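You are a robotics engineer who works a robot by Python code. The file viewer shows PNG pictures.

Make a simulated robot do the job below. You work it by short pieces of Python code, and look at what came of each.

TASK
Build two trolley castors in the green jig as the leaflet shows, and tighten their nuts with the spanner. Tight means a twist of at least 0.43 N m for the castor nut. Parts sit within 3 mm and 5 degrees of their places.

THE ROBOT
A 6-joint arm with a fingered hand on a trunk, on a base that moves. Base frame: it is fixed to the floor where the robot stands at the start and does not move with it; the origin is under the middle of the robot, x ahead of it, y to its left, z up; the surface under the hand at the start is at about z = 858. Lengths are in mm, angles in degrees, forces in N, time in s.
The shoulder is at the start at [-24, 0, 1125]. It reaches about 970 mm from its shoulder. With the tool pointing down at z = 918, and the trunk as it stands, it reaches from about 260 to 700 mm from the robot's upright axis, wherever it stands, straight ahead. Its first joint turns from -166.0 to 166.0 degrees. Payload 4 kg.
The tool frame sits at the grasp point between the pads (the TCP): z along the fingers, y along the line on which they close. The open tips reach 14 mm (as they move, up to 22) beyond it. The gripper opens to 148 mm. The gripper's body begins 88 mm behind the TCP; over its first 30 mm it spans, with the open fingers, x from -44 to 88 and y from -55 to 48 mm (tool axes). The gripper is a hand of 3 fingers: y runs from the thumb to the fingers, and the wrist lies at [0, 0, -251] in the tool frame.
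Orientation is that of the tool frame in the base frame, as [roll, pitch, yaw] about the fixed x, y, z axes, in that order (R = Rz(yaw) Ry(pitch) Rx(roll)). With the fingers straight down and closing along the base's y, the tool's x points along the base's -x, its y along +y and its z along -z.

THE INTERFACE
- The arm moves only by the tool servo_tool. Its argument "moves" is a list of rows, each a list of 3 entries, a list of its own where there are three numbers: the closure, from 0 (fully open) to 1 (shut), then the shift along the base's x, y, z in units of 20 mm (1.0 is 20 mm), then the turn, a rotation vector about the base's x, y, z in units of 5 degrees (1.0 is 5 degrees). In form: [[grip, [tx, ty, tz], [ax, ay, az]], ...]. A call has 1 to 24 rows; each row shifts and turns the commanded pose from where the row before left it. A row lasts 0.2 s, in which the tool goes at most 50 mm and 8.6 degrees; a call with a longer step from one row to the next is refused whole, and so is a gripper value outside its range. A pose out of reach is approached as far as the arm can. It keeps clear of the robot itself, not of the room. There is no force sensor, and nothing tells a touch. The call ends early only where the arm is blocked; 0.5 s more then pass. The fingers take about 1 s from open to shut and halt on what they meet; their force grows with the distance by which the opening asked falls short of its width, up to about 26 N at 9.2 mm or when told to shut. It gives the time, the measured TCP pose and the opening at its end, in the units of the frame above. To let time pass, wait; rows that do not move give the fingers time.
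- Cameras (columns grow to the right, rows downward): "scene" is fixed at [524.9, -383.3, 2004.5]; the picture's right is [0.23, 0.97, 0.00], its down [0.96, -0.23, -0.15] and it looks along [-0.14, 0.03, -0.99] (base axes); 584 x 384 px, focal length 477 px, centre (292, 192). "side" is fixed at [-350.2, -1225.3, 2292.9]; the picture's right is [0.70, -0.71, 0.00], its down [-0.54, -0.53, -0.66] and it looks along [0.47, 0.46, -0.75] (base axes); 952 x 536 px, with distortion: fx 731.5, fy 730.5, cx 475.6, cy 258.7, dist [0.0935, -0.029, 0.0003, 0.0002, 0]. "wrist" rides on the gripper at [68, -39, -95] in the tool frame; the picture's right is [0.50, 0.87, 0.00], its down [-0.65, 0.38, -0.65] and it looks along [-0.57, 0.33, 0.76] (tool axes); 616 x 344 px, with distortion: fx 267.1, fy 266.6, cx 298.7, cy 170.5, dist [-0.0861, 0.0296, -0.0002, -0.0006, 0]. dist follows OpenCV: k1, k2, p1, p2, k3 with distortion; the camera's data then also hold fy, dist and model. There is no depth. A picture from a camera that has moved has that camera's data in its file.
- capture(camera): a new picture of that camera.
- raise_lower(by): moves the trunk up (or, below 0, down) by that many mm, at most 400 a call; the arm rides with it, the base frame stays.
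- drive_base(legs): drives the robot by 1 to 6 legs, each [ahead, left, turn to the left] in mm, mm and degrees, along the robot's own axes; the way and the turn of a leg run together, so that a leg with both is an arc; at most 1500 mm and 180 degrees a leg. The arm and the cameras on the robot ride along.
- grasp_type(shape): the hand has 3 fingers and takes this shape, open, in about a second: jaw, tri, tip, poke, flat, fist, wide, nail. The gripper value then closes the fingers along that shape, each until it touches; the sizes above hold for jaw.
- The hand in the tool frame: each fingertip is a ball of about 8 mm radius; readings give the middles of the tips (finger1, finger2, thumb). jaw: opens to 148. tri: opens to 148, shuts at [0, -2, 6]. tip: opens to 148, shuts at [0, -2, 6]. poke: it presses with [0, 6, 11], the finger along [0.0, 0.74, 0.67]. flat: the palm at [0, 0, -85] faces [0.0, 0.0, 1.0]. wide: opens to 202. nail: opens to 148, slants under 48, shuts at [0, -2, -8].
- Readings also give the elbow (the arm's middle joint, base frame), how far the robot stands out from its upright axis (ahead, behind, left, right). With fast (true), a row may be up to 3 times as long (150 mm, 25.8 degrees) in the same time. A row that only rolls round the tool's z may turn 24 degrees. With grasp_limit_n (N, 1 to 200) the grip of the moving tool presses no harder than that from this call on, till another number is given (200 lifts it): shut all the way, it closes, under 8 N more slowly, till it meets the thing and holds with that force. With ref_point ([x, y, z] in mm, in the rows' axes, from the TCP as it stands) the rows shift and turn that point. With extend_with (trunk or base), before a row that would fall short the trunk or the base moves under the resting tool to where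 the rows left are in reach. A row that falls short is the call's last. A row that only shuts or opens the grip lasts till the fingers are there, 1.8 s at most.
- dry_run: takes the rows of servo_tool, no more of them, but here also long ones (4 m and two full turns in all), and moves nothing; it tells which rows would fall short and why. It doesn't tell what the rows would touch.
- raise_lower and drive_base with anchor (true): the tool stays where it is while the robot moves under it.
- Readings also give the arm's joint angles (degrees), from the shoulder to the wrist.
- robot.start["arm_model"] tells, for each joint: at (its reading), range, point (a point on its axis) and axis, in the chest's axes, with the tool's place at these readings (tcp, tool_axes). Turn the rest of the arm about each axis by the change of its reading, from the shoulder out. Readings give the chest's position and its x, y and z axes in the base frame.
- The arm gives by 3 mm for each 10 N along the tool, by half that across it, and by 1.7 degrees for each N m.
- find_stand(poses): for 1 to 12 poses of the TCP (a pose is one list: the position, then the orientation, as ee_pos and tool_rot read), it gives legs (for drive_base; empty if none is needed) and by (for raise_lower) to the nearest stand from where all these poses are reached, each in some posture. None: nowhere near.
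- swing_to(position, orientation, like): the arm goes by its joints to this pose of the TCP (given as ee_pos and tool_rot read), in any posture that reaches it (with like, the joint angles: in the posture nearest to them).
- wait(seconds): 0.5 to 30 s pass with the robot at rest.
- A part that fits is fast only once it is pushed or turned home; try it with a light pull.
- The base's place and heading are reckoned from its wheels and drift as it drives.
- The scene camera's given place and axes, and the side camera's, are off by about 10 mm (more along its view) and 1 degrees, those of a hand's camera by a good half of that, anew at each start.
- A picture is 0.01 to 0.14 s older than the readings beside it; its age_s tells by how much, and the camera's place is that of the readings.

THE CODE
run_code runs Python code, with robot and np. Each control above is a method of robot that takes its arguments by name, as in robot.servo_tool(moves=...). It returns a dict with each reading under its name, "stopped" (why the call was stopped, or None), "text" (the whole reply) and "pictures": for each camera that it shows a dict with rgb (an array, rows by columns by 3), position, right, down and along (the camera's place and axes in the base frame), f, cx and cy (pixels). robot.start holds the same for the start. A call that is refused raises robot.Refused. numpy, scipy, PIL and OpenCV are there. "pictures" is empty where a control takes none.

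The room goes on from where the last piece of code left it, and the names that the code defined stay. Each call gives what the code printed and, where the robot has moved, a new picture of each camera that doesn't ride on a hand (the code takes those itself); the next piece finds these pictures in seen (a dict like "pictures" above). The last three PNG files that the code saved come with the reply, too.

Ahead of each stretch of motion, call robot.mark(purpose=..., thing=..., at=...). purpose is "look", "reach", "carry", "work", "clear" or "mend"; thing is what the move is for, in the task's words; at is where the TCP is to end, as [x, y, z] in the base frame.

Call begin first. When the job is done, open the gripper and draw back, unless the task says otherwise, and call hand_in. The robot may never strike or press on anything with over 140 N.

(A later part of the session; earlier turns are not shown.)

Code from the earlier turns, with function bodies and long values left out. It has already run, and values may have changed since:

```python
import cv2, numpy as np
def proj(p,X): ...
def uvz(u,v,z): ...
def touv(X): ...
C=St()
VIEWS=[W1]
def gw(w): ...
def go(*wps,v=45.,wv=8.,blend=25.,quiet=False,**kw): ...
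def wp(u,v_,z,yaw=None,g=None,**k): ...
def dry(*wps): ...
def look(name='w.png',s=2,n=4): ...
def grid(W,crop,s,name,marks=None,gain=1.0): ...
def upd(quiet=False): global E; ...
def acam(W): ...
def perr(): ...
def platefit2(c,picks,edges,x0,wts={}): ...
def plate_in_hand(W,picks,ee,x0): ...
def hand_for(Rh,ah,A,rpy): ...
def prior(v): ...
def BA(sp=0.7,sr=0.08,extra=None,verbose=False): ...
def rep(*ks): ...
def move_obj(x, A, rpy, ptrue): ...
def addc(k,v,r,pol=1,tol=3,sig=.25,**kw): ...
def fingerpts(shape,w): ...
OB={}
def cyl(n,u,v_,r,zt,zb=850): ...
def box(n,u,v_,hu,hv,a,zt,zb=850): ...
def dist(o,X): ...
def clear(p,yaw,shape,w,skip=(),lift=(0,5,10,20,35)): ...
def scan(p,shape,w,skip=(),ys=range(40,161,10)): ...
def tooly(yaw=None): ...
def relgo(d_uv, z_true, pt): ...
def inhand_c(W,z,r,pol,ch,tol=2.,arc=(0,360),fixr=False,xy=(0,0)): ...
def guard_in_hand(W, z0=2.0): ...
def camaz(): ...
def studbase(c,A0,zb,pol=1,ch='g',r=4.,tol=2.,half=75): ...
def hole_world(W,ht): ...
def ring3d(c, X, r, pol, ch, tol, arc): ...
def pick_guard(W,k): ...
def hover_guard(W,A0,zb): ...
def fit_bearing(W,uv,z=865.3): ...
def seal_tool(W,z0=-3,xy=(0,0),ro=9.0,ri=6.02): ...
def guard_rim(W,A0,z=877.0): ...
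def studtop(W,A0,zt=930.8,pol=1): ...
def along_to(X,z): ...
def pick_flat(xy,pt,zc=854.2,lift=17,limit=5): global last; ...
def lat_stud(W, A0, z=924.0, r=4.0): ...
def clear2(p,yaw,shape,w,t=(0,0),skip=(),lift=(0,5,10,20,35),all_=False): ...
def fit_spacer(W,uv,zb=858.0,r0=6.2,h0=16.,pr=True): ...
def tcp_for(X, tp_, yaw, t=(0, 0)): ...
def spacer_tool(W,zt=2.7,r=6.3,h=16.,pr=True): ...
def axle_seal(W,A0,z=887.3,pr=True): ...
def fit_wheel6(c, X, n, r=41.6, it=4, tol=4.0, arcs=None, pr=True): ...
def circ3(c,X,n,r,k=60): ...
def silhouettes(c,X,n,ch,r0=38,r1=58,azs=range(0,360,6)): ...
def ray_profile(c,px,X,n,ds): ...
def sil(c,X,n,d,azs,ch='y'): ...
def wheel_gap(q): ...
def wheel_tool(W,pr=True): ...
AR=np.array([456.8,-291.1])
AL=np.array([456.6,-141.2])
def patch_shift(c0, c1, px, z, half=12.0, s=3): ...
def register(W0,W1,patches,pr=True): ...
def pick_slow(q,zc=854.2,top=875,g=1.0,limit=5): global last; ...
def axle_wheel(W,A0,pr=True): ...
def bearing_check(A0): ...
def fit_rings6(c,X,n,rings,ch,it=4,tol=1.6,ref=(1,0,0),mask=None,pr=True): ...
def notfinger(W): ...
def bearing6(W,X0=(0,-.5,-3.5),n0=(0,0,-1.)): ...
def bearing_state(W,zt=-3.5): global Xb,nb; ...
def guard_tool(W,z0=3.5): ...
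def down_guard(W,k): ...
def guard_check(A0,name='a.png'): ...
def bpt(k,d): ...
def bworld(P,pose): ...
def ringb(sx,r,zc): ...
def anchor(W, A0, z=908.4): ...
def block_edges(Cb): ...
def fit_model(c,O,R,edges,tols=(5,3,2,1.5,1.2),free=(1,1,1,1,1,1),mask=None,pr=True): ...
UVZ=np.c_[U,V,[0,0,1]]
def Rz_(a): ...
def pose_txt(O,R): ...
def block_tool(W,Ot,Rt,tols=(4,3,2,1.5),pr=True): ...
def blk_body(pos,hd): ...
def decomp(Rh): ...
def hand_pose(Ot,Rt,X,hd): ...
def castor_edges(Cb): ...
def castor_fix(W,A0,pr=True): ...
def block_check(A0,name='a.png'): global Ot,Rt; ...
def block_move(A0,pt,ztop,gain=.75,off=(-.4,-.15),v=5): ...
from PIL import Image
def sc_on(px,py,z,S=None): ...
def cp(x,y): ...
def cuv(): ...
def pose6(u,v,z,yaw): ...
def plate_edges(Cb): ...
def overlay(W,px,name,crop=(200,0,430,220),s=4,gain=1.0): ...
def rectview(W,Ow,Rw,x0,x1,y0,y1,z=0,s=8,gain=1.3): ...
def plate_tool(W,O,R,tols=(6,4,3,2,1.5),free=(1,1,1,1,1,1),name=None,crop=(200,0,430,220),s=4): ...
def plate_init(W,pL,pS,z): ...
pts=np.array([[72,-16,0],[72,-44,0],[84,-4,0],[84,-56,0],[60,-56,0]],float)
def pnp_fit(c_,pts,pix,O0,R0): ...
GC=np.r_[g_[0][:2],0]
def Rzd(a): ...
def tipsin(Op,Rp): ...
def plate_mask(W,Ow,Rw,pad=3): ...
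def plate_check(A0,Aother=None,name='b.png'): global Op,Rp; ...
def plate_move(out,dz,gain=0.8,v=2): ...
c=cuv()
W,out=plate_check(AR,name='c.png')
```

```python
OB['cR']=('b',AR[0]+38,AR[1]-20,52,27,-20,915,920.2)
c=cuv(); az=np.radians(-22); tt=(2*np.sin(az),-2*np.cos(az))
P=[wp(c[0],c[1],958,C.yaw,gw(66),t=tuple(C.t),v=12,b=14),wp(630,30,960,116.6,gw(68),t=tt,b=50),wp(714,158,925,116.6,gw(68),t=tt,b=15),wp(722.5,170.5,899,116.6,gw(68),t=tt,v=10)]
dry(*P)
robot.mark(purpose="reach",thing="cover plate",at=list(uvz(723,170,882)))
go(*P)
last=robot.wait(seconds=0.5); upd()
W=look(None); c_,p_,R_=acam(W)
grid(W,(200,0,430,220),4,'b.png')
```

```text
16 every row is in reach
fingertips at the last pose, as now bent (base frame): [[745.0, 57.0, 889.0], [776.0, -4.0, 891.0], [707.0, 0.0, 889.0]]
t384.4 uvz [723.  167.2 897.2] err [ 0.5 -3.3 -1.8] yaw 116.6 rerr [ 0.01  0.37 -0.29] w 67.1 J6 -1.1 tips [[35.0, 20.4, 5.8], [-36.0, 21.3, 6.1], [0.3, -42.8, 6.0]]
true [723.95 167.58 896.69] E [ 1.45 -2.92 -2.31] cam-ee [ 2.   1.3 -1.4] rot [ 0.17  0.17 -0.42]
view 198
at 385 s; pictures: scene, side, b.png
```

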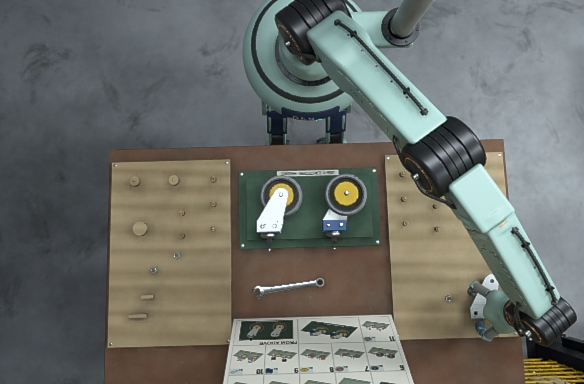

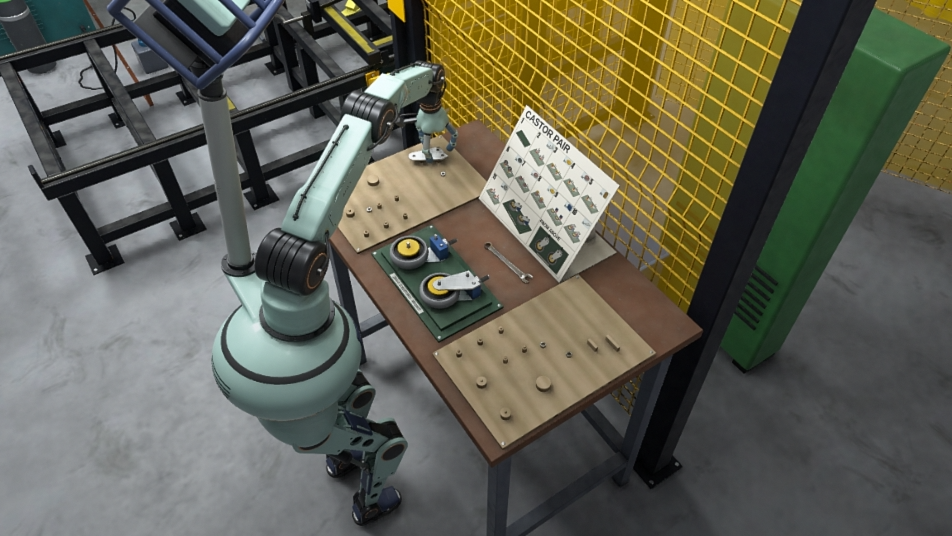

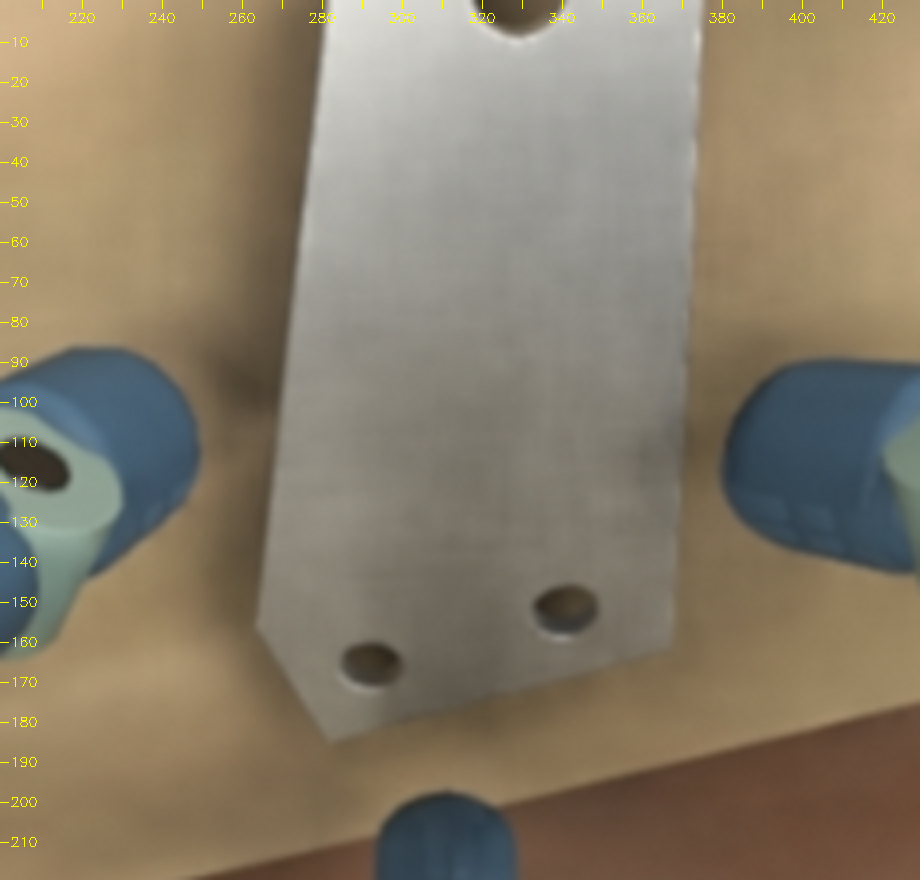

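```python
pix=np.array([[341,152],[292.5,165.5],[368,161.5],[282,185],[263.5,156.5]],float)
Ow,Rw=pnp_fit(c_,pts,pix,uvz(666,194,878),UVZ)
Op,Rp,Ow,Rw=plate_tool(W,R_.T@(Ow-p_),R_.T@UVZ,free=(1,1,1,0,0,1))
Ru=UVZ.T@Rw; hd=np.degrees(np.arctan2(Ru[1,0],Ru[0,0]))
d=touv(Ow+Rw@GC)-touv(p_); print(d,hd)
c=cuv(); yw=hd+116.25+0.1
go(wp(c[0]+d[0],c[1]+d[1],c[2]+d[2]*0.3,yw,gw(68),t=tt,b=2),wp(c[0]+d[0],c[1]+d[1],c[2]+d[2]+4.0,yw,gw(64),t=tt),v=3.5)
last=robot.wait(seconds=0.5); upd()
W=look(None); c_,p_,R_=acam(W)
Op,Rp,Ow,Rw=plate_tool(W,R_.T@(Ow-p_),R_.T@Rw,name='b.png',free=(1,1,1,0,0,1)); tipsin(Op,Rp)
```

```text
pnp 0.29
res 0.23 108 / 181
in tool [ 55.9  -28.85  17.36] ctr [ 0.99  2.05 19.31] | A at [667.37 193.74 877.39] ctr z 877.39 heading -0.01 tilt [0. 0.]
[  1.57350159   1.84588578 -19.29664098] -0.008257717394548614
t386.3 uvz [725.6 170.5 881.1] err [ 1.5 -1.8 -2.6] yaw 116.3 rerr [ 0.06  0.3  -0.03] w 63.6 J6 -1.0 tips [[34.3, 19.3, 6.4], [-33.6, 19.7, 5.9], [-0.5, -39.4, 5.4]]
true [726.17 170.67 880.52] E [ 2.1  -1.67 -3.18] cam-ee [ 1.2  0.5 -1.2] rot [-0.05  0.28 -0.2 ]
view 199
res 0.21 120 / 181
in tool [ 55.06 -31.66   0.97] ctr [ 0.13 -0.8   2.9 ] | A at [667.42 194.65 877.6 ] ctr z 877.60 heading -0.10 tilt [-0.  0.]
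tips [[53.1, 14.9, -4.2], [95.1, -38.3, -1.8], [28.2, -48.6, -3.0]] gap [11.  11.1 10.2]
at 387 s; pictures: scene, side, b.png
```

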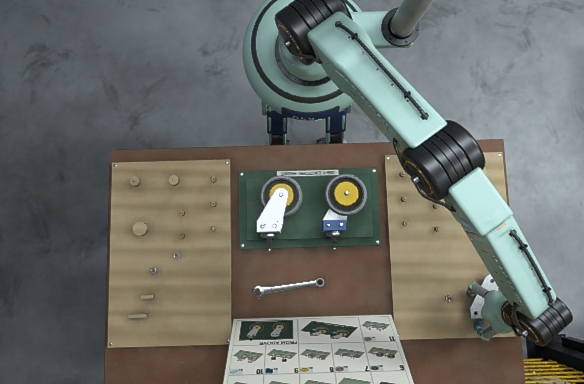

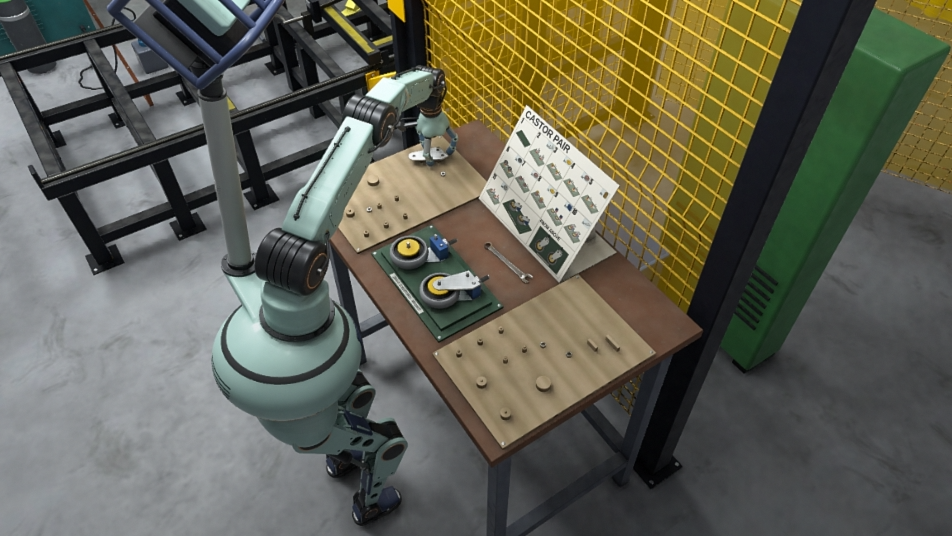

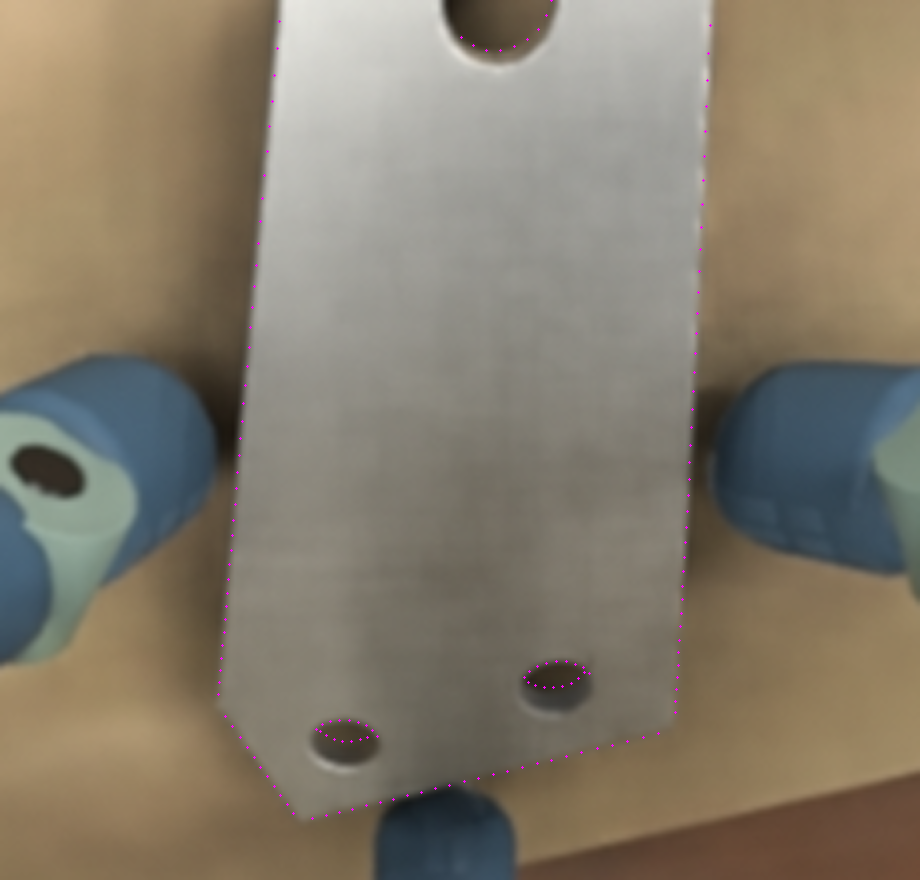

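```python
c=cuv()
go(wp(c[0]-0.3,c[1]-0.4,c[2]+0.8,C.yaw,C.g,t=tt),v=2)
go(dict(g=gw(46)),grasp_limit_n=5)
W=look(None); Op,Rp,Ow,Rw=plate_tool(W,Op,Rp,tols=(8,6,4,3,2,1.5)); tipsin(Op,Rp)
ct=Op+Rp@GC
if np.linalg.norm(ct[:2])<2.5 and 2<ct[2]<5.5:
    c=cuv()
    robot.mark(purpose="carry",thing="cover plate",at=list(uvz(AL[0]+58,AL[1]-24,926)))
    go(wp(c[0],c[1],c[2]+3,C.yaw,C.g,t=tt,v=1.2,b=0.5),wp(c[0],c[1],c[2]+9,C.yaw,C.g,t=tt,v=2.5),v=2)
    W=look(None); Op,Rp,Ow,Rw=plate_tool(W,Op,Rp,name='b.png'); tipsin(Op,Rp)
```

```text
t387.2 uvz [726.4 169.8 880.6] err [ 2.7 -2.2 -3.9] yaw 116.3 rerr [ 0.06  0.3  -0.03] w 64.3 J6 -1.1 tips [[34.3, 19.3, 6.4], [-33.6, 19.7, 5.9], [-0.5, -39.4, 5.4]]
t388.5 uvz [726.3 169.8 880.6] err [ 2.6 -2.2 -3.9] yaw 116.3 rerr [ 0.06  0.3  -0.03] w 52.4 J6 -1.1 tips [[29.7, 17.5, 6.1], [-29.9, 15.9, 7.0], [0.0, -34.8, 6.3]]
view 200
res 0.12 99 / 181
in tool [ 55.35 -30.46  -0.23] ctr [ 0.01 -0.45  2.99] | A at [668.03 194.66 879.1 ] ctr z 877.84 heading -0.82 tilt [ 0.49 -1.76]
tips [[53.6, 9.9, -4.7], [89.8, -37.5, -2.3], [31.5, -46.0, -3.4]] gap [6.3 5.8 6.2]
t389.8 uvz [726.  169.5 890.3] err [ 2.2 -2.5 -3.2] yaw 116.3 rerr [ 0.06  0.3  -0.03] w 52.1 J6 -1.1 tips [[29.7, 17.5, 6.1], [-27.8, 15.3, 6.6], [0.4, -33.6, 6.3]]
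view 201
res 0.14 90 / 181
in tool [ 55.64 -30.71   0.8 ] ctr [ 0.34 -0.57  3.34] | A at [667.7  195.04 887.19] ctr z 886.66 heading -0.75 tilt [-0.03 -1.28]
tips [[54.0, 9.8, -4.0], [88.2, -36.4, -2.0], [32.5, -45.0, -3.1]] gap [6.2 4.2 4.9]
at 390 s; pictures: scene, side, b.png
```

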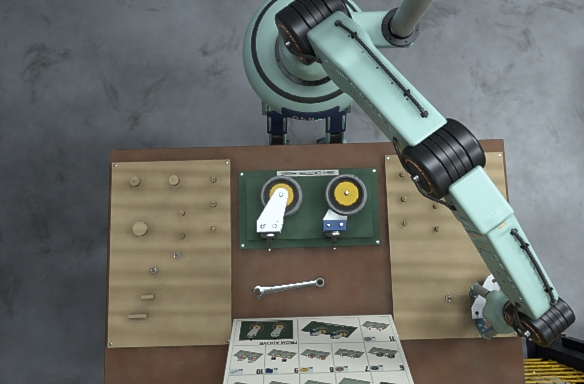

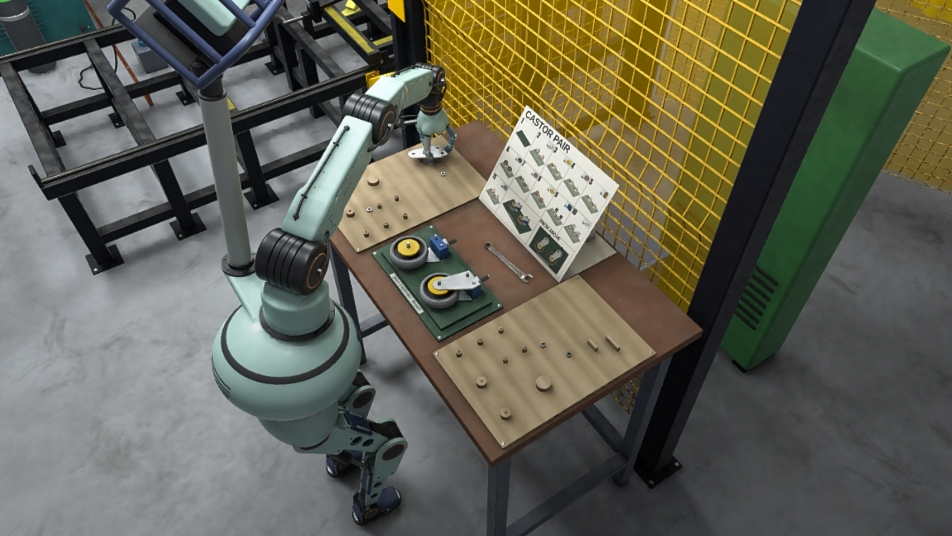

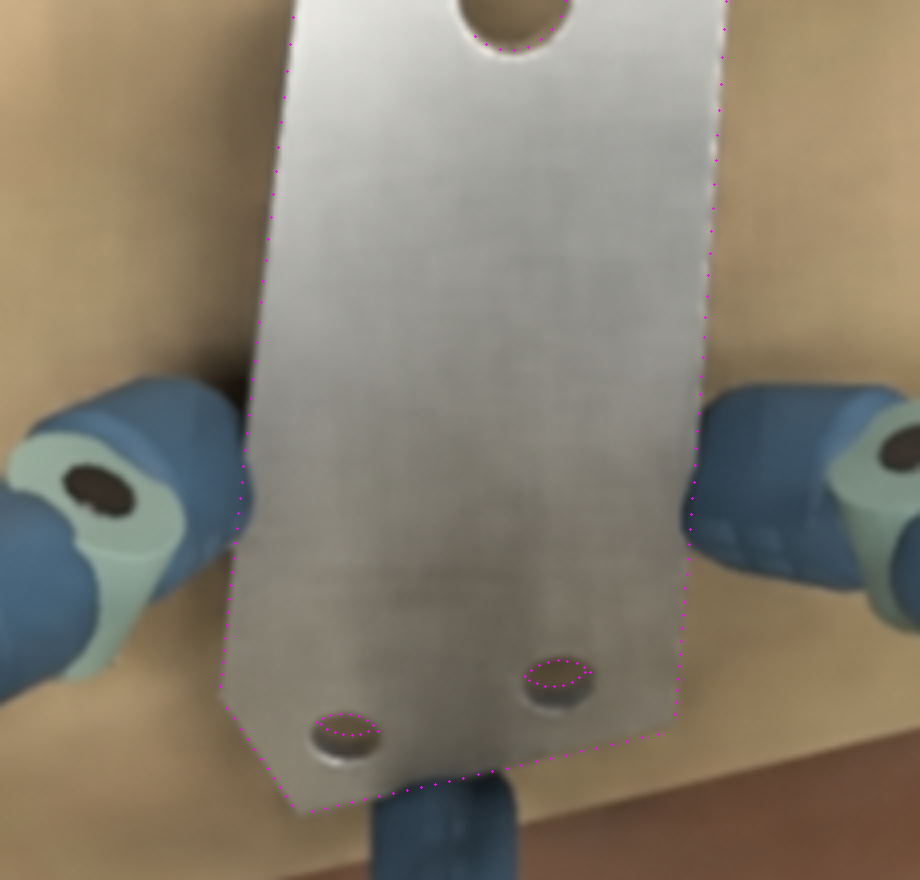

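```python
OB.pop('cpL',None)
T,yw,t2=hand_pose(Op,Rp,(AL[0],AL[1],942),0); print(T,yw,t2)
t2=(np.array(t2)+np.array(tt))/2
c=cuv()
go(wp(c[0]-4,c[1]-4,912,C.yaw,C.g,t=tt,v=6,b=12),wp(650,60,958,yw,C.g,t=tt,v=18,b=40),wp(T[0]+6,T[1]+14,958,yw,C.g,t=tuple(t2),v=22,b=10),wp(T[0]-1.5,T[1]+1.5,T[2]+2.5,yw,C.g,t=tuple(t2),v=6),v=20,wv=5)
last=robot.wait(seconds=0.5); upd()
W,out=plate_check(AL)
```

```text
[ 515.31350986 -165.30957757  945.35482398] 116.99826089178646 [-1.83679749 -1.73722596]
t395.0 uvz [ 514.8 -167.3  944.9] err [ 0.9 -3.5 -3. ] yaw 117.0 rerr [ 0.09 -0.06 -0.18] w 52.1 J6 -25.5 tips [[29.7, 17.5, 6.1], [-27.8, 15.3, 6.6], [0.0, -34.8, 6.2]]
true [ 515.01 -166.51  945.09] E [ 1.19 -2.7  -2.76] cam-ee [ 0.2  1.1 -0. ] rot [ 0.06  0.05 -0.23]
view 202
res 0.18 98 / 181
in tool [ 56.11 -31.02   1.09] ctr [ 0.77 -0.94  3.39] | A at [ 455.86 -141.98  941.68] ctr z 941.66 heading -0.28 tilt [0.15 0.33]
tips [[54.5, 9.7, -3.4], [89.6, -36.3, -2.1], [32.3, -46.2, -3.3]] gap [6.3 5.6 5.9]
res 0.13 20 / 136
anchor [-0.83 -1.28 -0.35]
A hole off [-1.58 -2.08  5.63] L hole off [-1.66 -2.43  5.53]
at 396 s; pictures: scene, side, b.png
```

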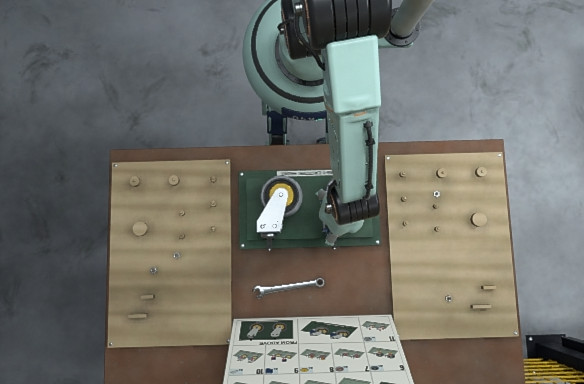

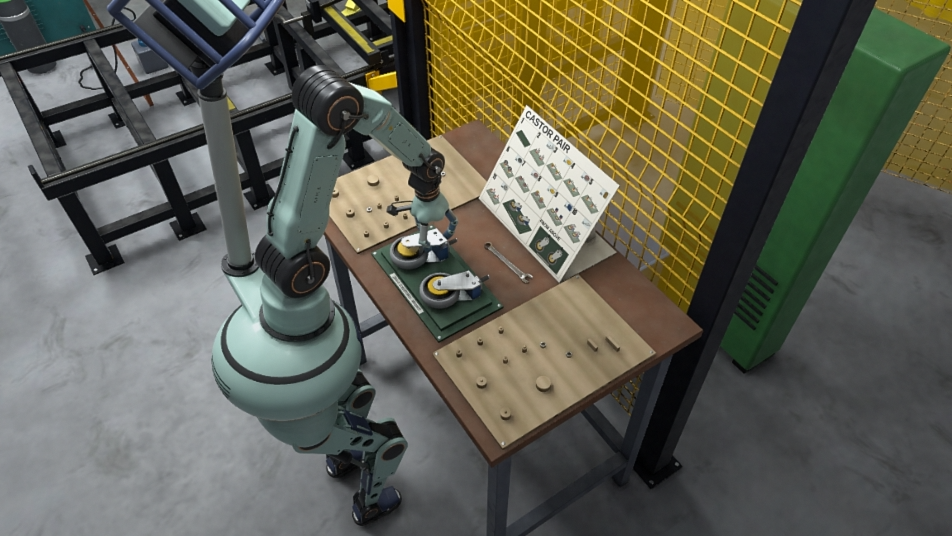

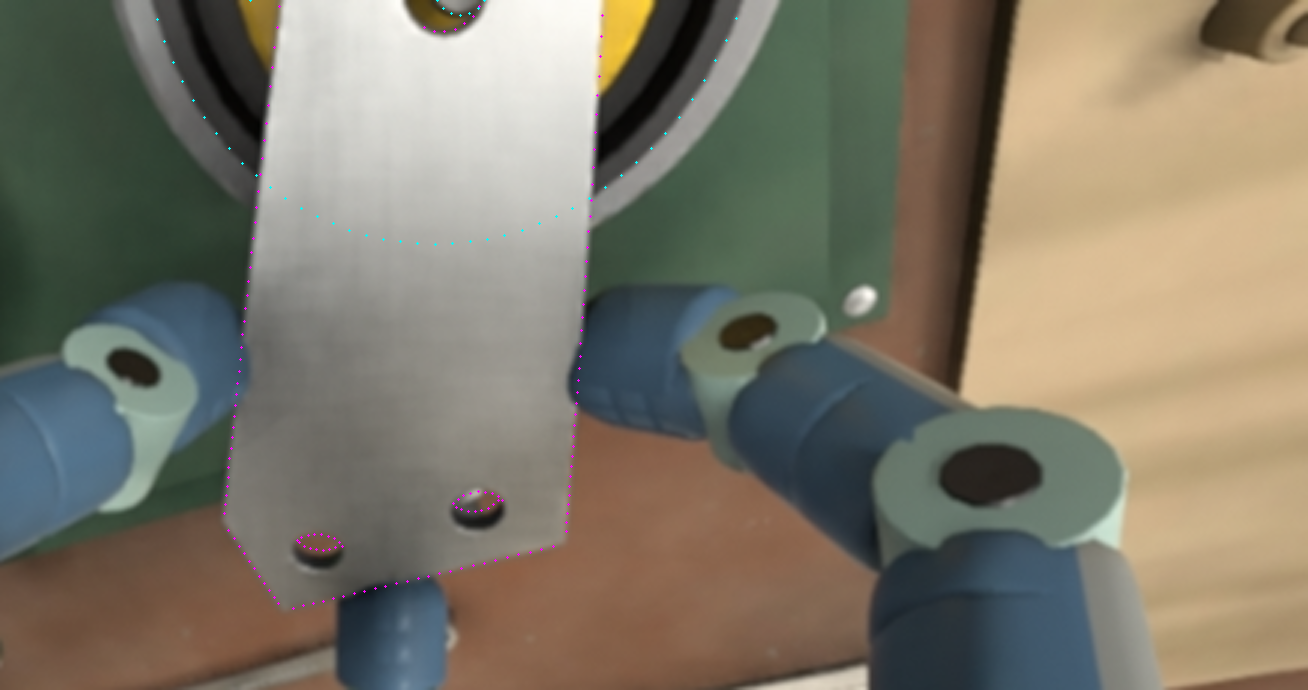

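```python
plate_move(out,-3.2,gain=0.85)
last=robot.wait(seconds=0.5)
W,out=plate_check(AL)
```

```text
corr [1.4  2.01] 0.28
t396.4 uvz [ 516.  -164.6  943. ] err [ 0.8 -2.8 -1.7] yaw 117.3 rerr [ 0.18 -0.01 -0.66] w 52.1 J6 -24.9 tips [[29.7, 17.5, 6.1], [-29.3, 14.9, 5.5], [0.0, -34.8, 6.2]]
view 203
res 0.16 98 / 182
in tool [ 56.62 -30.85   1.81] ctr [ 1.01 -1.22  3.4 ] | A at [ 457.29 -138.71  937.71] ctr z 938.50 heading -0.80 tilt [-0.53  0.58]
tips [[54.6, 9.7, -3.2], [89.9, -37.6, -1.2], [32.9, -46.4, -3.1]] gap [6.3 5.9 5.8]
res 0.11 21 / 136
anchor [-0.32 -1.46 -0.03]
A hole off [0.41 0.97 1.98] L hole off [ 0.17 -0.04  2.81]
at 397 s; pictures: scene, side, b.png
```

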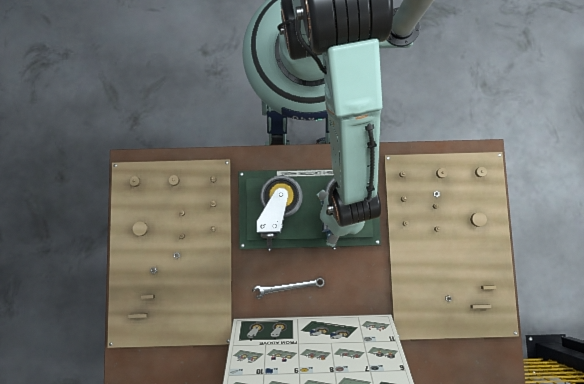

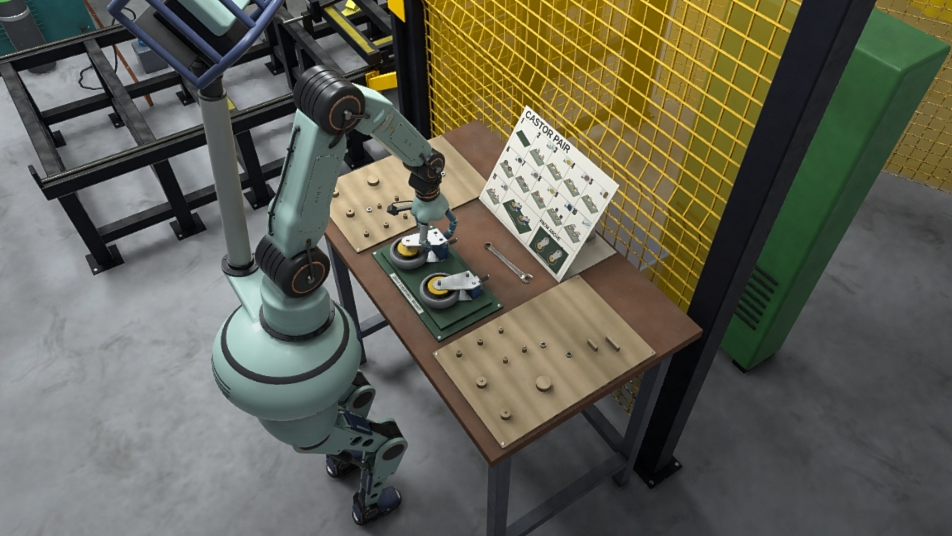

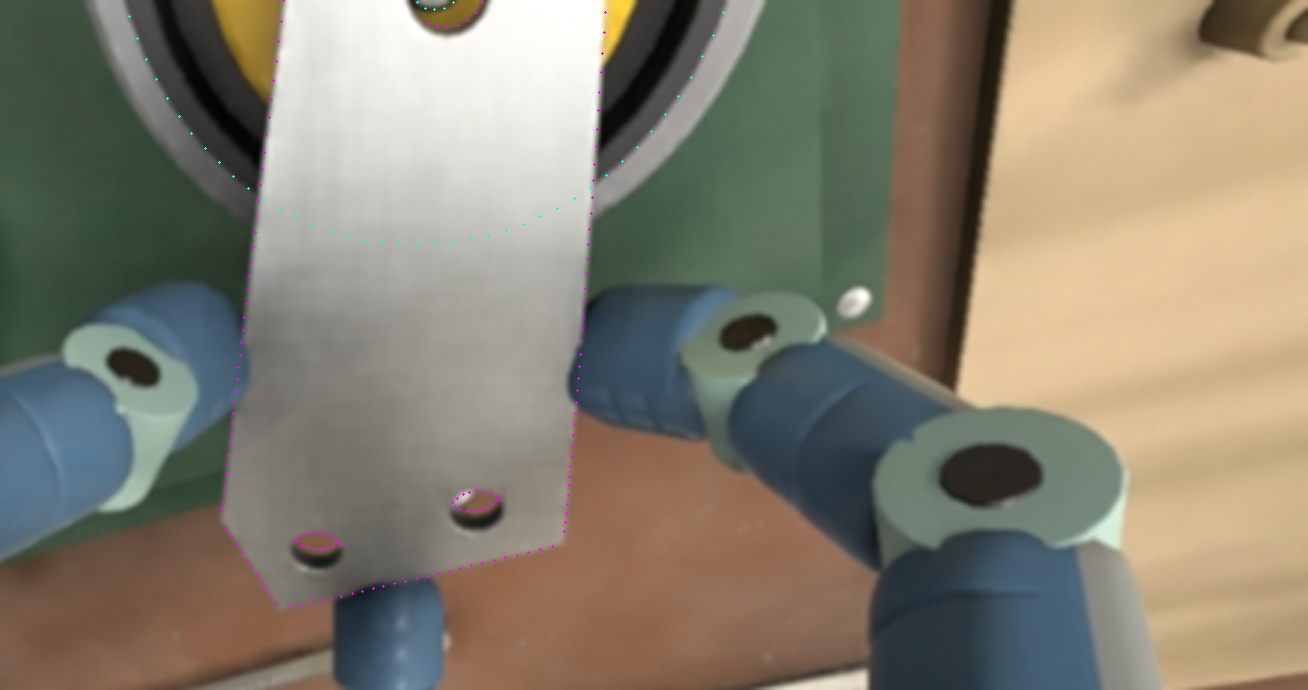

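```python
plate_move(out,-0.8,gain=0.8,v=1)
c=cuv()
go(wp(c[0],c[1],c[2]-6,C.yaw,C.g,t=tuple(C.t)),v=2)
W,out=plate_check(AL)
```

```text
corr [-0.17 -0.12] 0.8
t397.4 uvz [ 516.1 -164.5  942.8] err [ 1.1 -2.6 -1.1] yaw 118.1 rerr [ 0.05 -0.15 -0.26] w 52.1 J6 -25.9 tips [[29.7, 17.5, 6.1], [-29.3, 14.9, 5.5], [0.0, -34.8, 6.2]]
t398.4 uvz [ 517.  -165.   935.9] err [ 2. -3. -2.] yaw 118.1 rerr [ 0.05 -0.15 -0.36] w 52.1 J6 -25.6 tips [[29.7, 17.5, 6.1], [-28.0, 15.8, 6.4], [0.0, -34.8, 6.2]]
view 204
res 0.18 92 / 180
in tool [ 55.8  -30.89   1.69] ctr [ 0.35 -0.95  3.14] | A at [ 457.78 -141.63  930.93] ctr z 931.94 heading 0.65 tilt [-1.85 -2.1 ]
tips [[54.0, 9.9, -5.0], [89.0, -36.0, -2.6], [32.1, -46.0, -1.8]] gap [6.3 5.  6. ]
res 0.09 21 / 136
anchor [-1.23 -0.18 -0.28]
A hole off [ 0.11 -0.42 -5.05] L hole off [ 0.26  0.4  -3.28]
at 398 s; pictures: scene, side, b.png
```

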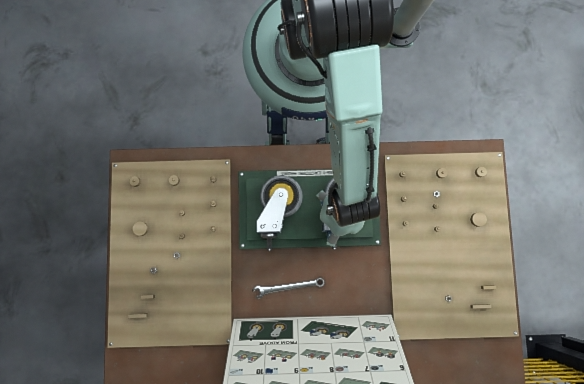

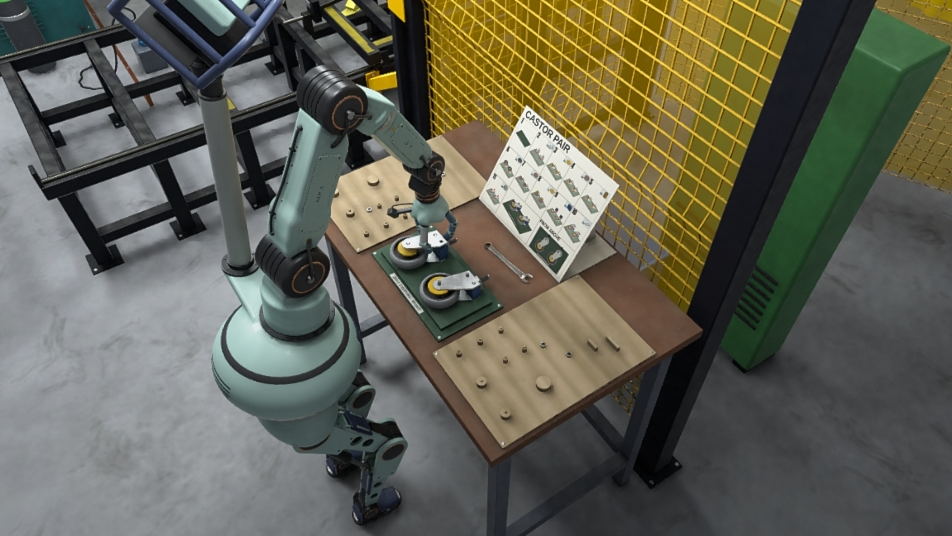

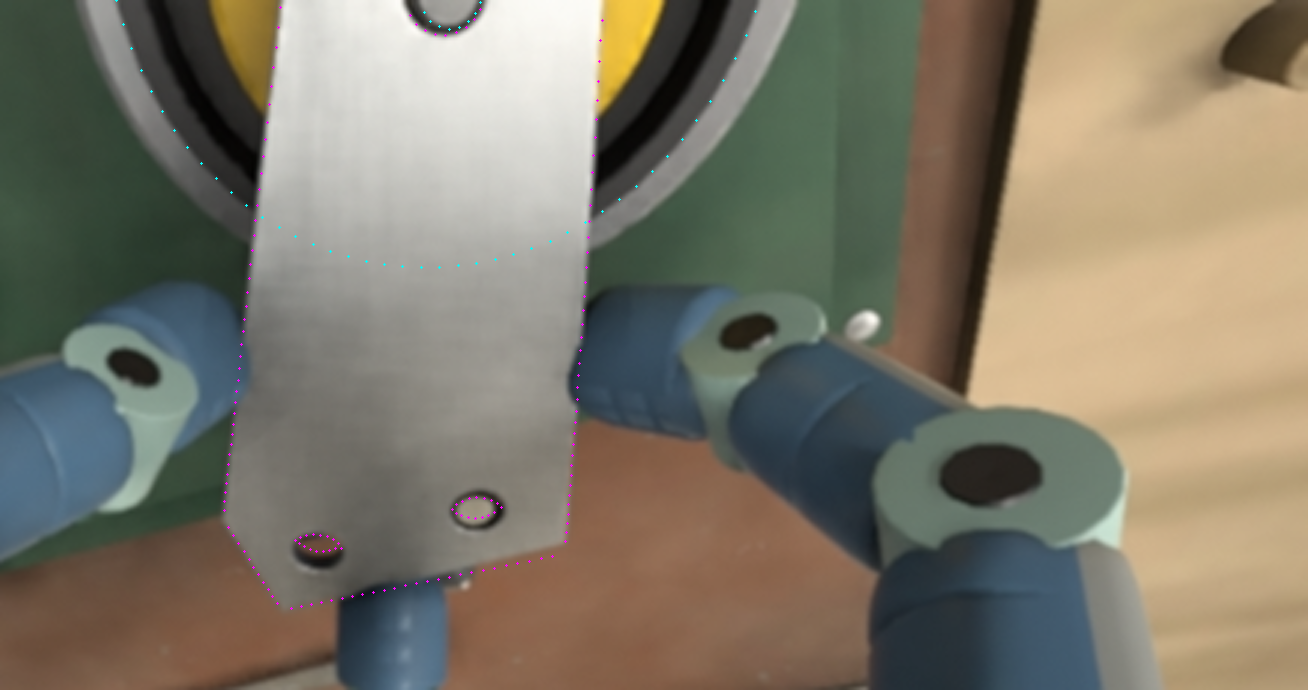

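```python
c=cuv()
go(wp(c[0]-0.2,c[1],c[2]-9,C.yaw,C.g,t=tuple(C.t)),v=2)
W,out=plate_check(AL)
robot.mark(purpose="clear",thing="cover plate",at=list(uvz(c[0],c[1],955)))
go(dict(g=gw(64)),grasp_limit_n=200)
W,out=plate_check(AL,name='c.png')
```

```text
t399.7 uvz [ 516.7 -163.8  927. ] err [ 1.8 -1.9 -1.9] yaw 118.1 rerr [ 0.04 -0.29 -0.46] w 52.5 J6 -25.1 tips [[29.7, 17.5, 6.1], [-28.4, 16.2, 4.3], [0.0, -34.8, 6.2]]
view 205
res 0.18 92 / 181
in tool [ 56.69 -31.12   2.53] ctr [ 1.23 -1.18  3.18] | A at [ 456.81 -139.54  922.58] ctr z 924.58 heading 0.57 tilt [-1.51  1.12]
tips [[54.8, 9.6, -3.0], [90.3, -36.4, -0.8], [32.8, -46.4, -3.2]] gap [6.2 6.3 5.9]
res 0.39 16 / 137
anchor [-1.33  0.34  5.01]
A hole off [-0.98  1.9  -8.1 ] L hole off [-0.86  2.62 -5.9 ]
t400.7 uvz [ 518.1 -164.7  925.9] err [ 3.3 -2.8 -3. ] yaw 118.1 rerr [ 0.05 -0.15 -0.26] w 63.2 J6 -25.3 tips [[34.6, 19.7, 6.0], [-33.3, 19.0, 4.4], [-0.3, -38.8, 4.9]]
view 206
res 0.23 94 / 180
in tool [ 55.61 -30.63   0.42] ctr [-0.11 -1.4   4.17] | A at [ 458.94 -140.63  922.52] ctr z 921.20 heading -0.29 tilt [-0.81 -5.01]
tips [[52.2, 15.4, -6.3], [95.1, -36.7, 1.8], [29.5, -48.4, 1.3]] gap [11.3 11.1  9.3]
res 0.28 15 / 138
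anchor [-2.7   1.    5.57]
A hole off [-0.3   2.01 -7.59] L hole off [-0.37  1.71 -8.  ]
at 401 s; pictures: scene, side, b.png, c.png
```

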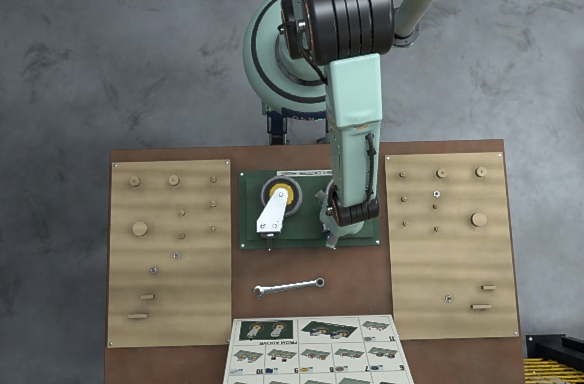

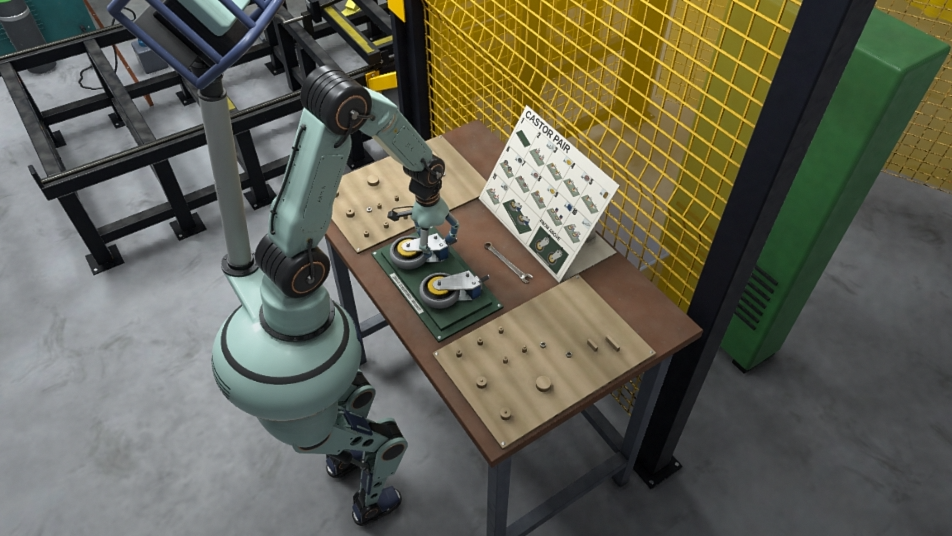

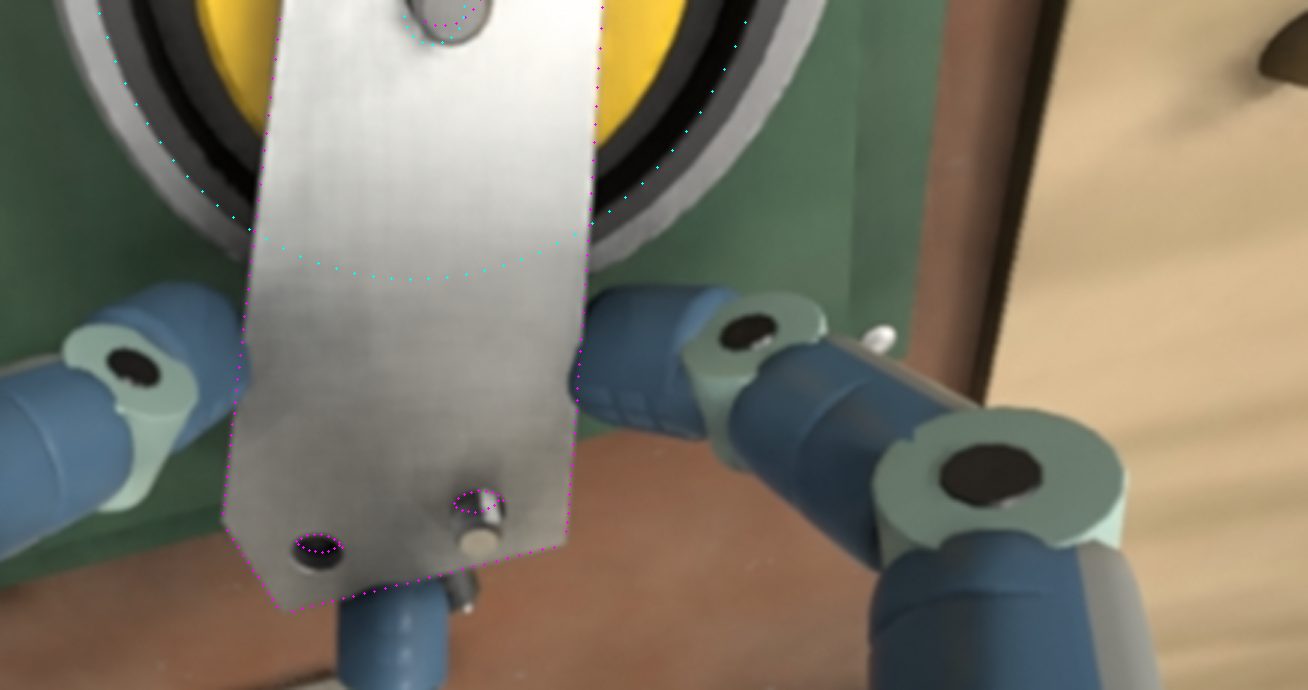

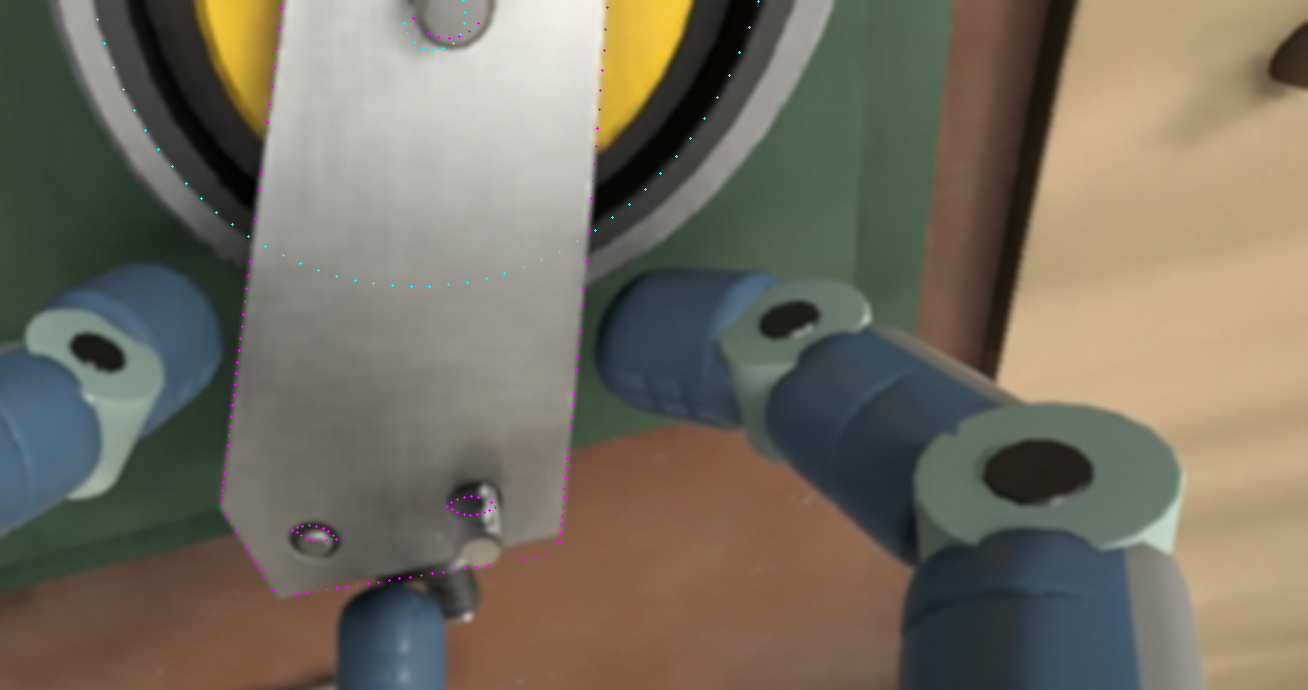

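```python
c_,p_,R_=acam(W)
pix=np.array([[180+475/3,500/3],[180+316/3,540/3],[180+562/3,536/3],[180+281/3,598/3],[180+222/3,508/3]])-0.33
Ow,Rw=pnp_fit(c_,pts,pix,uvz(AL[0],AL[1],920),UVZ)
r=plate_tool(W,R_.T@(Ow-p_),R_.T@UVZ,tols=(3,2,1.5),free=(1,1,1,0,0,1))
r=plate_tool(W,r[0],r[1],tols=(2,1.5),name='b.png')
OB['cL']=('b',AL[0]+38,AL[1]-20,52,27,-20,915,920.2)
# best view of leaflet step 11 among stored pictures
best=[]
X=uvz(739+0.637*25,-250,880)
for i,Wv in enumerate(VIEWS):
    try:
        cc,_,_=acam(Wv); q=proj(cc,X)
        d=X-np.array(cc['position'])
        if d@np.array(cc['along'])>0 and 30<q[0]<590 and 30<q[1]<320: best.append((round(np.linalg.norm(d)),i,q.round()))
    except Exception as e: pass
print(sorted(best,key=lambda x:x[0])[:12])
S=seen['scene']['rgb']; Image.fromarray(S[305:384,215:420][::-1,::-1]).resize((205*6,79*6),Image.BICUBIC).save('a.png')
S=seen['side']['rgb']; Image.fromarray(S[95:290,470:630]).resize((160*5,195*5),Image.BICUBIC).save('c.png')
```

```text
pnp 0.47
res 0.14 114 / 181
in tool [ 57.39 -31.15   2.36] ctr [ 1.63 -1.85  4.79] | A at [ 457.47 -139.62  920.51] ctr z 920.51 heading -0.15 tilt [0. 0.]
res 0.15 114 / 181
in tool [ 57.36 -31.15   2.32] ctr [ 1.61 -1.84  4.79] | A at [ 457.49 -139.64  920.55] ctr z 920.51 heading -0.15 tilt [ 0.01 -0.07]
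[(284, 1, array([282., 156.])), (286, 174, array([524., 168.])), (296, 171, array([577., 227.])), (297, 172, array([577., 225.])), (306, 170, array([560., 207.])), (315, 156, array([493., 258.])), (316, 169, array([543., 194.])), (316, 173, array([538., 186.])), (322, 155, array([485., 244.])), (322, 167, array([530., 186.])), (322, 168, array([530., 186.])), (323, 23, array([446., 299.]))]
at 401 s; pictures: b.png, a.png, c.png
```

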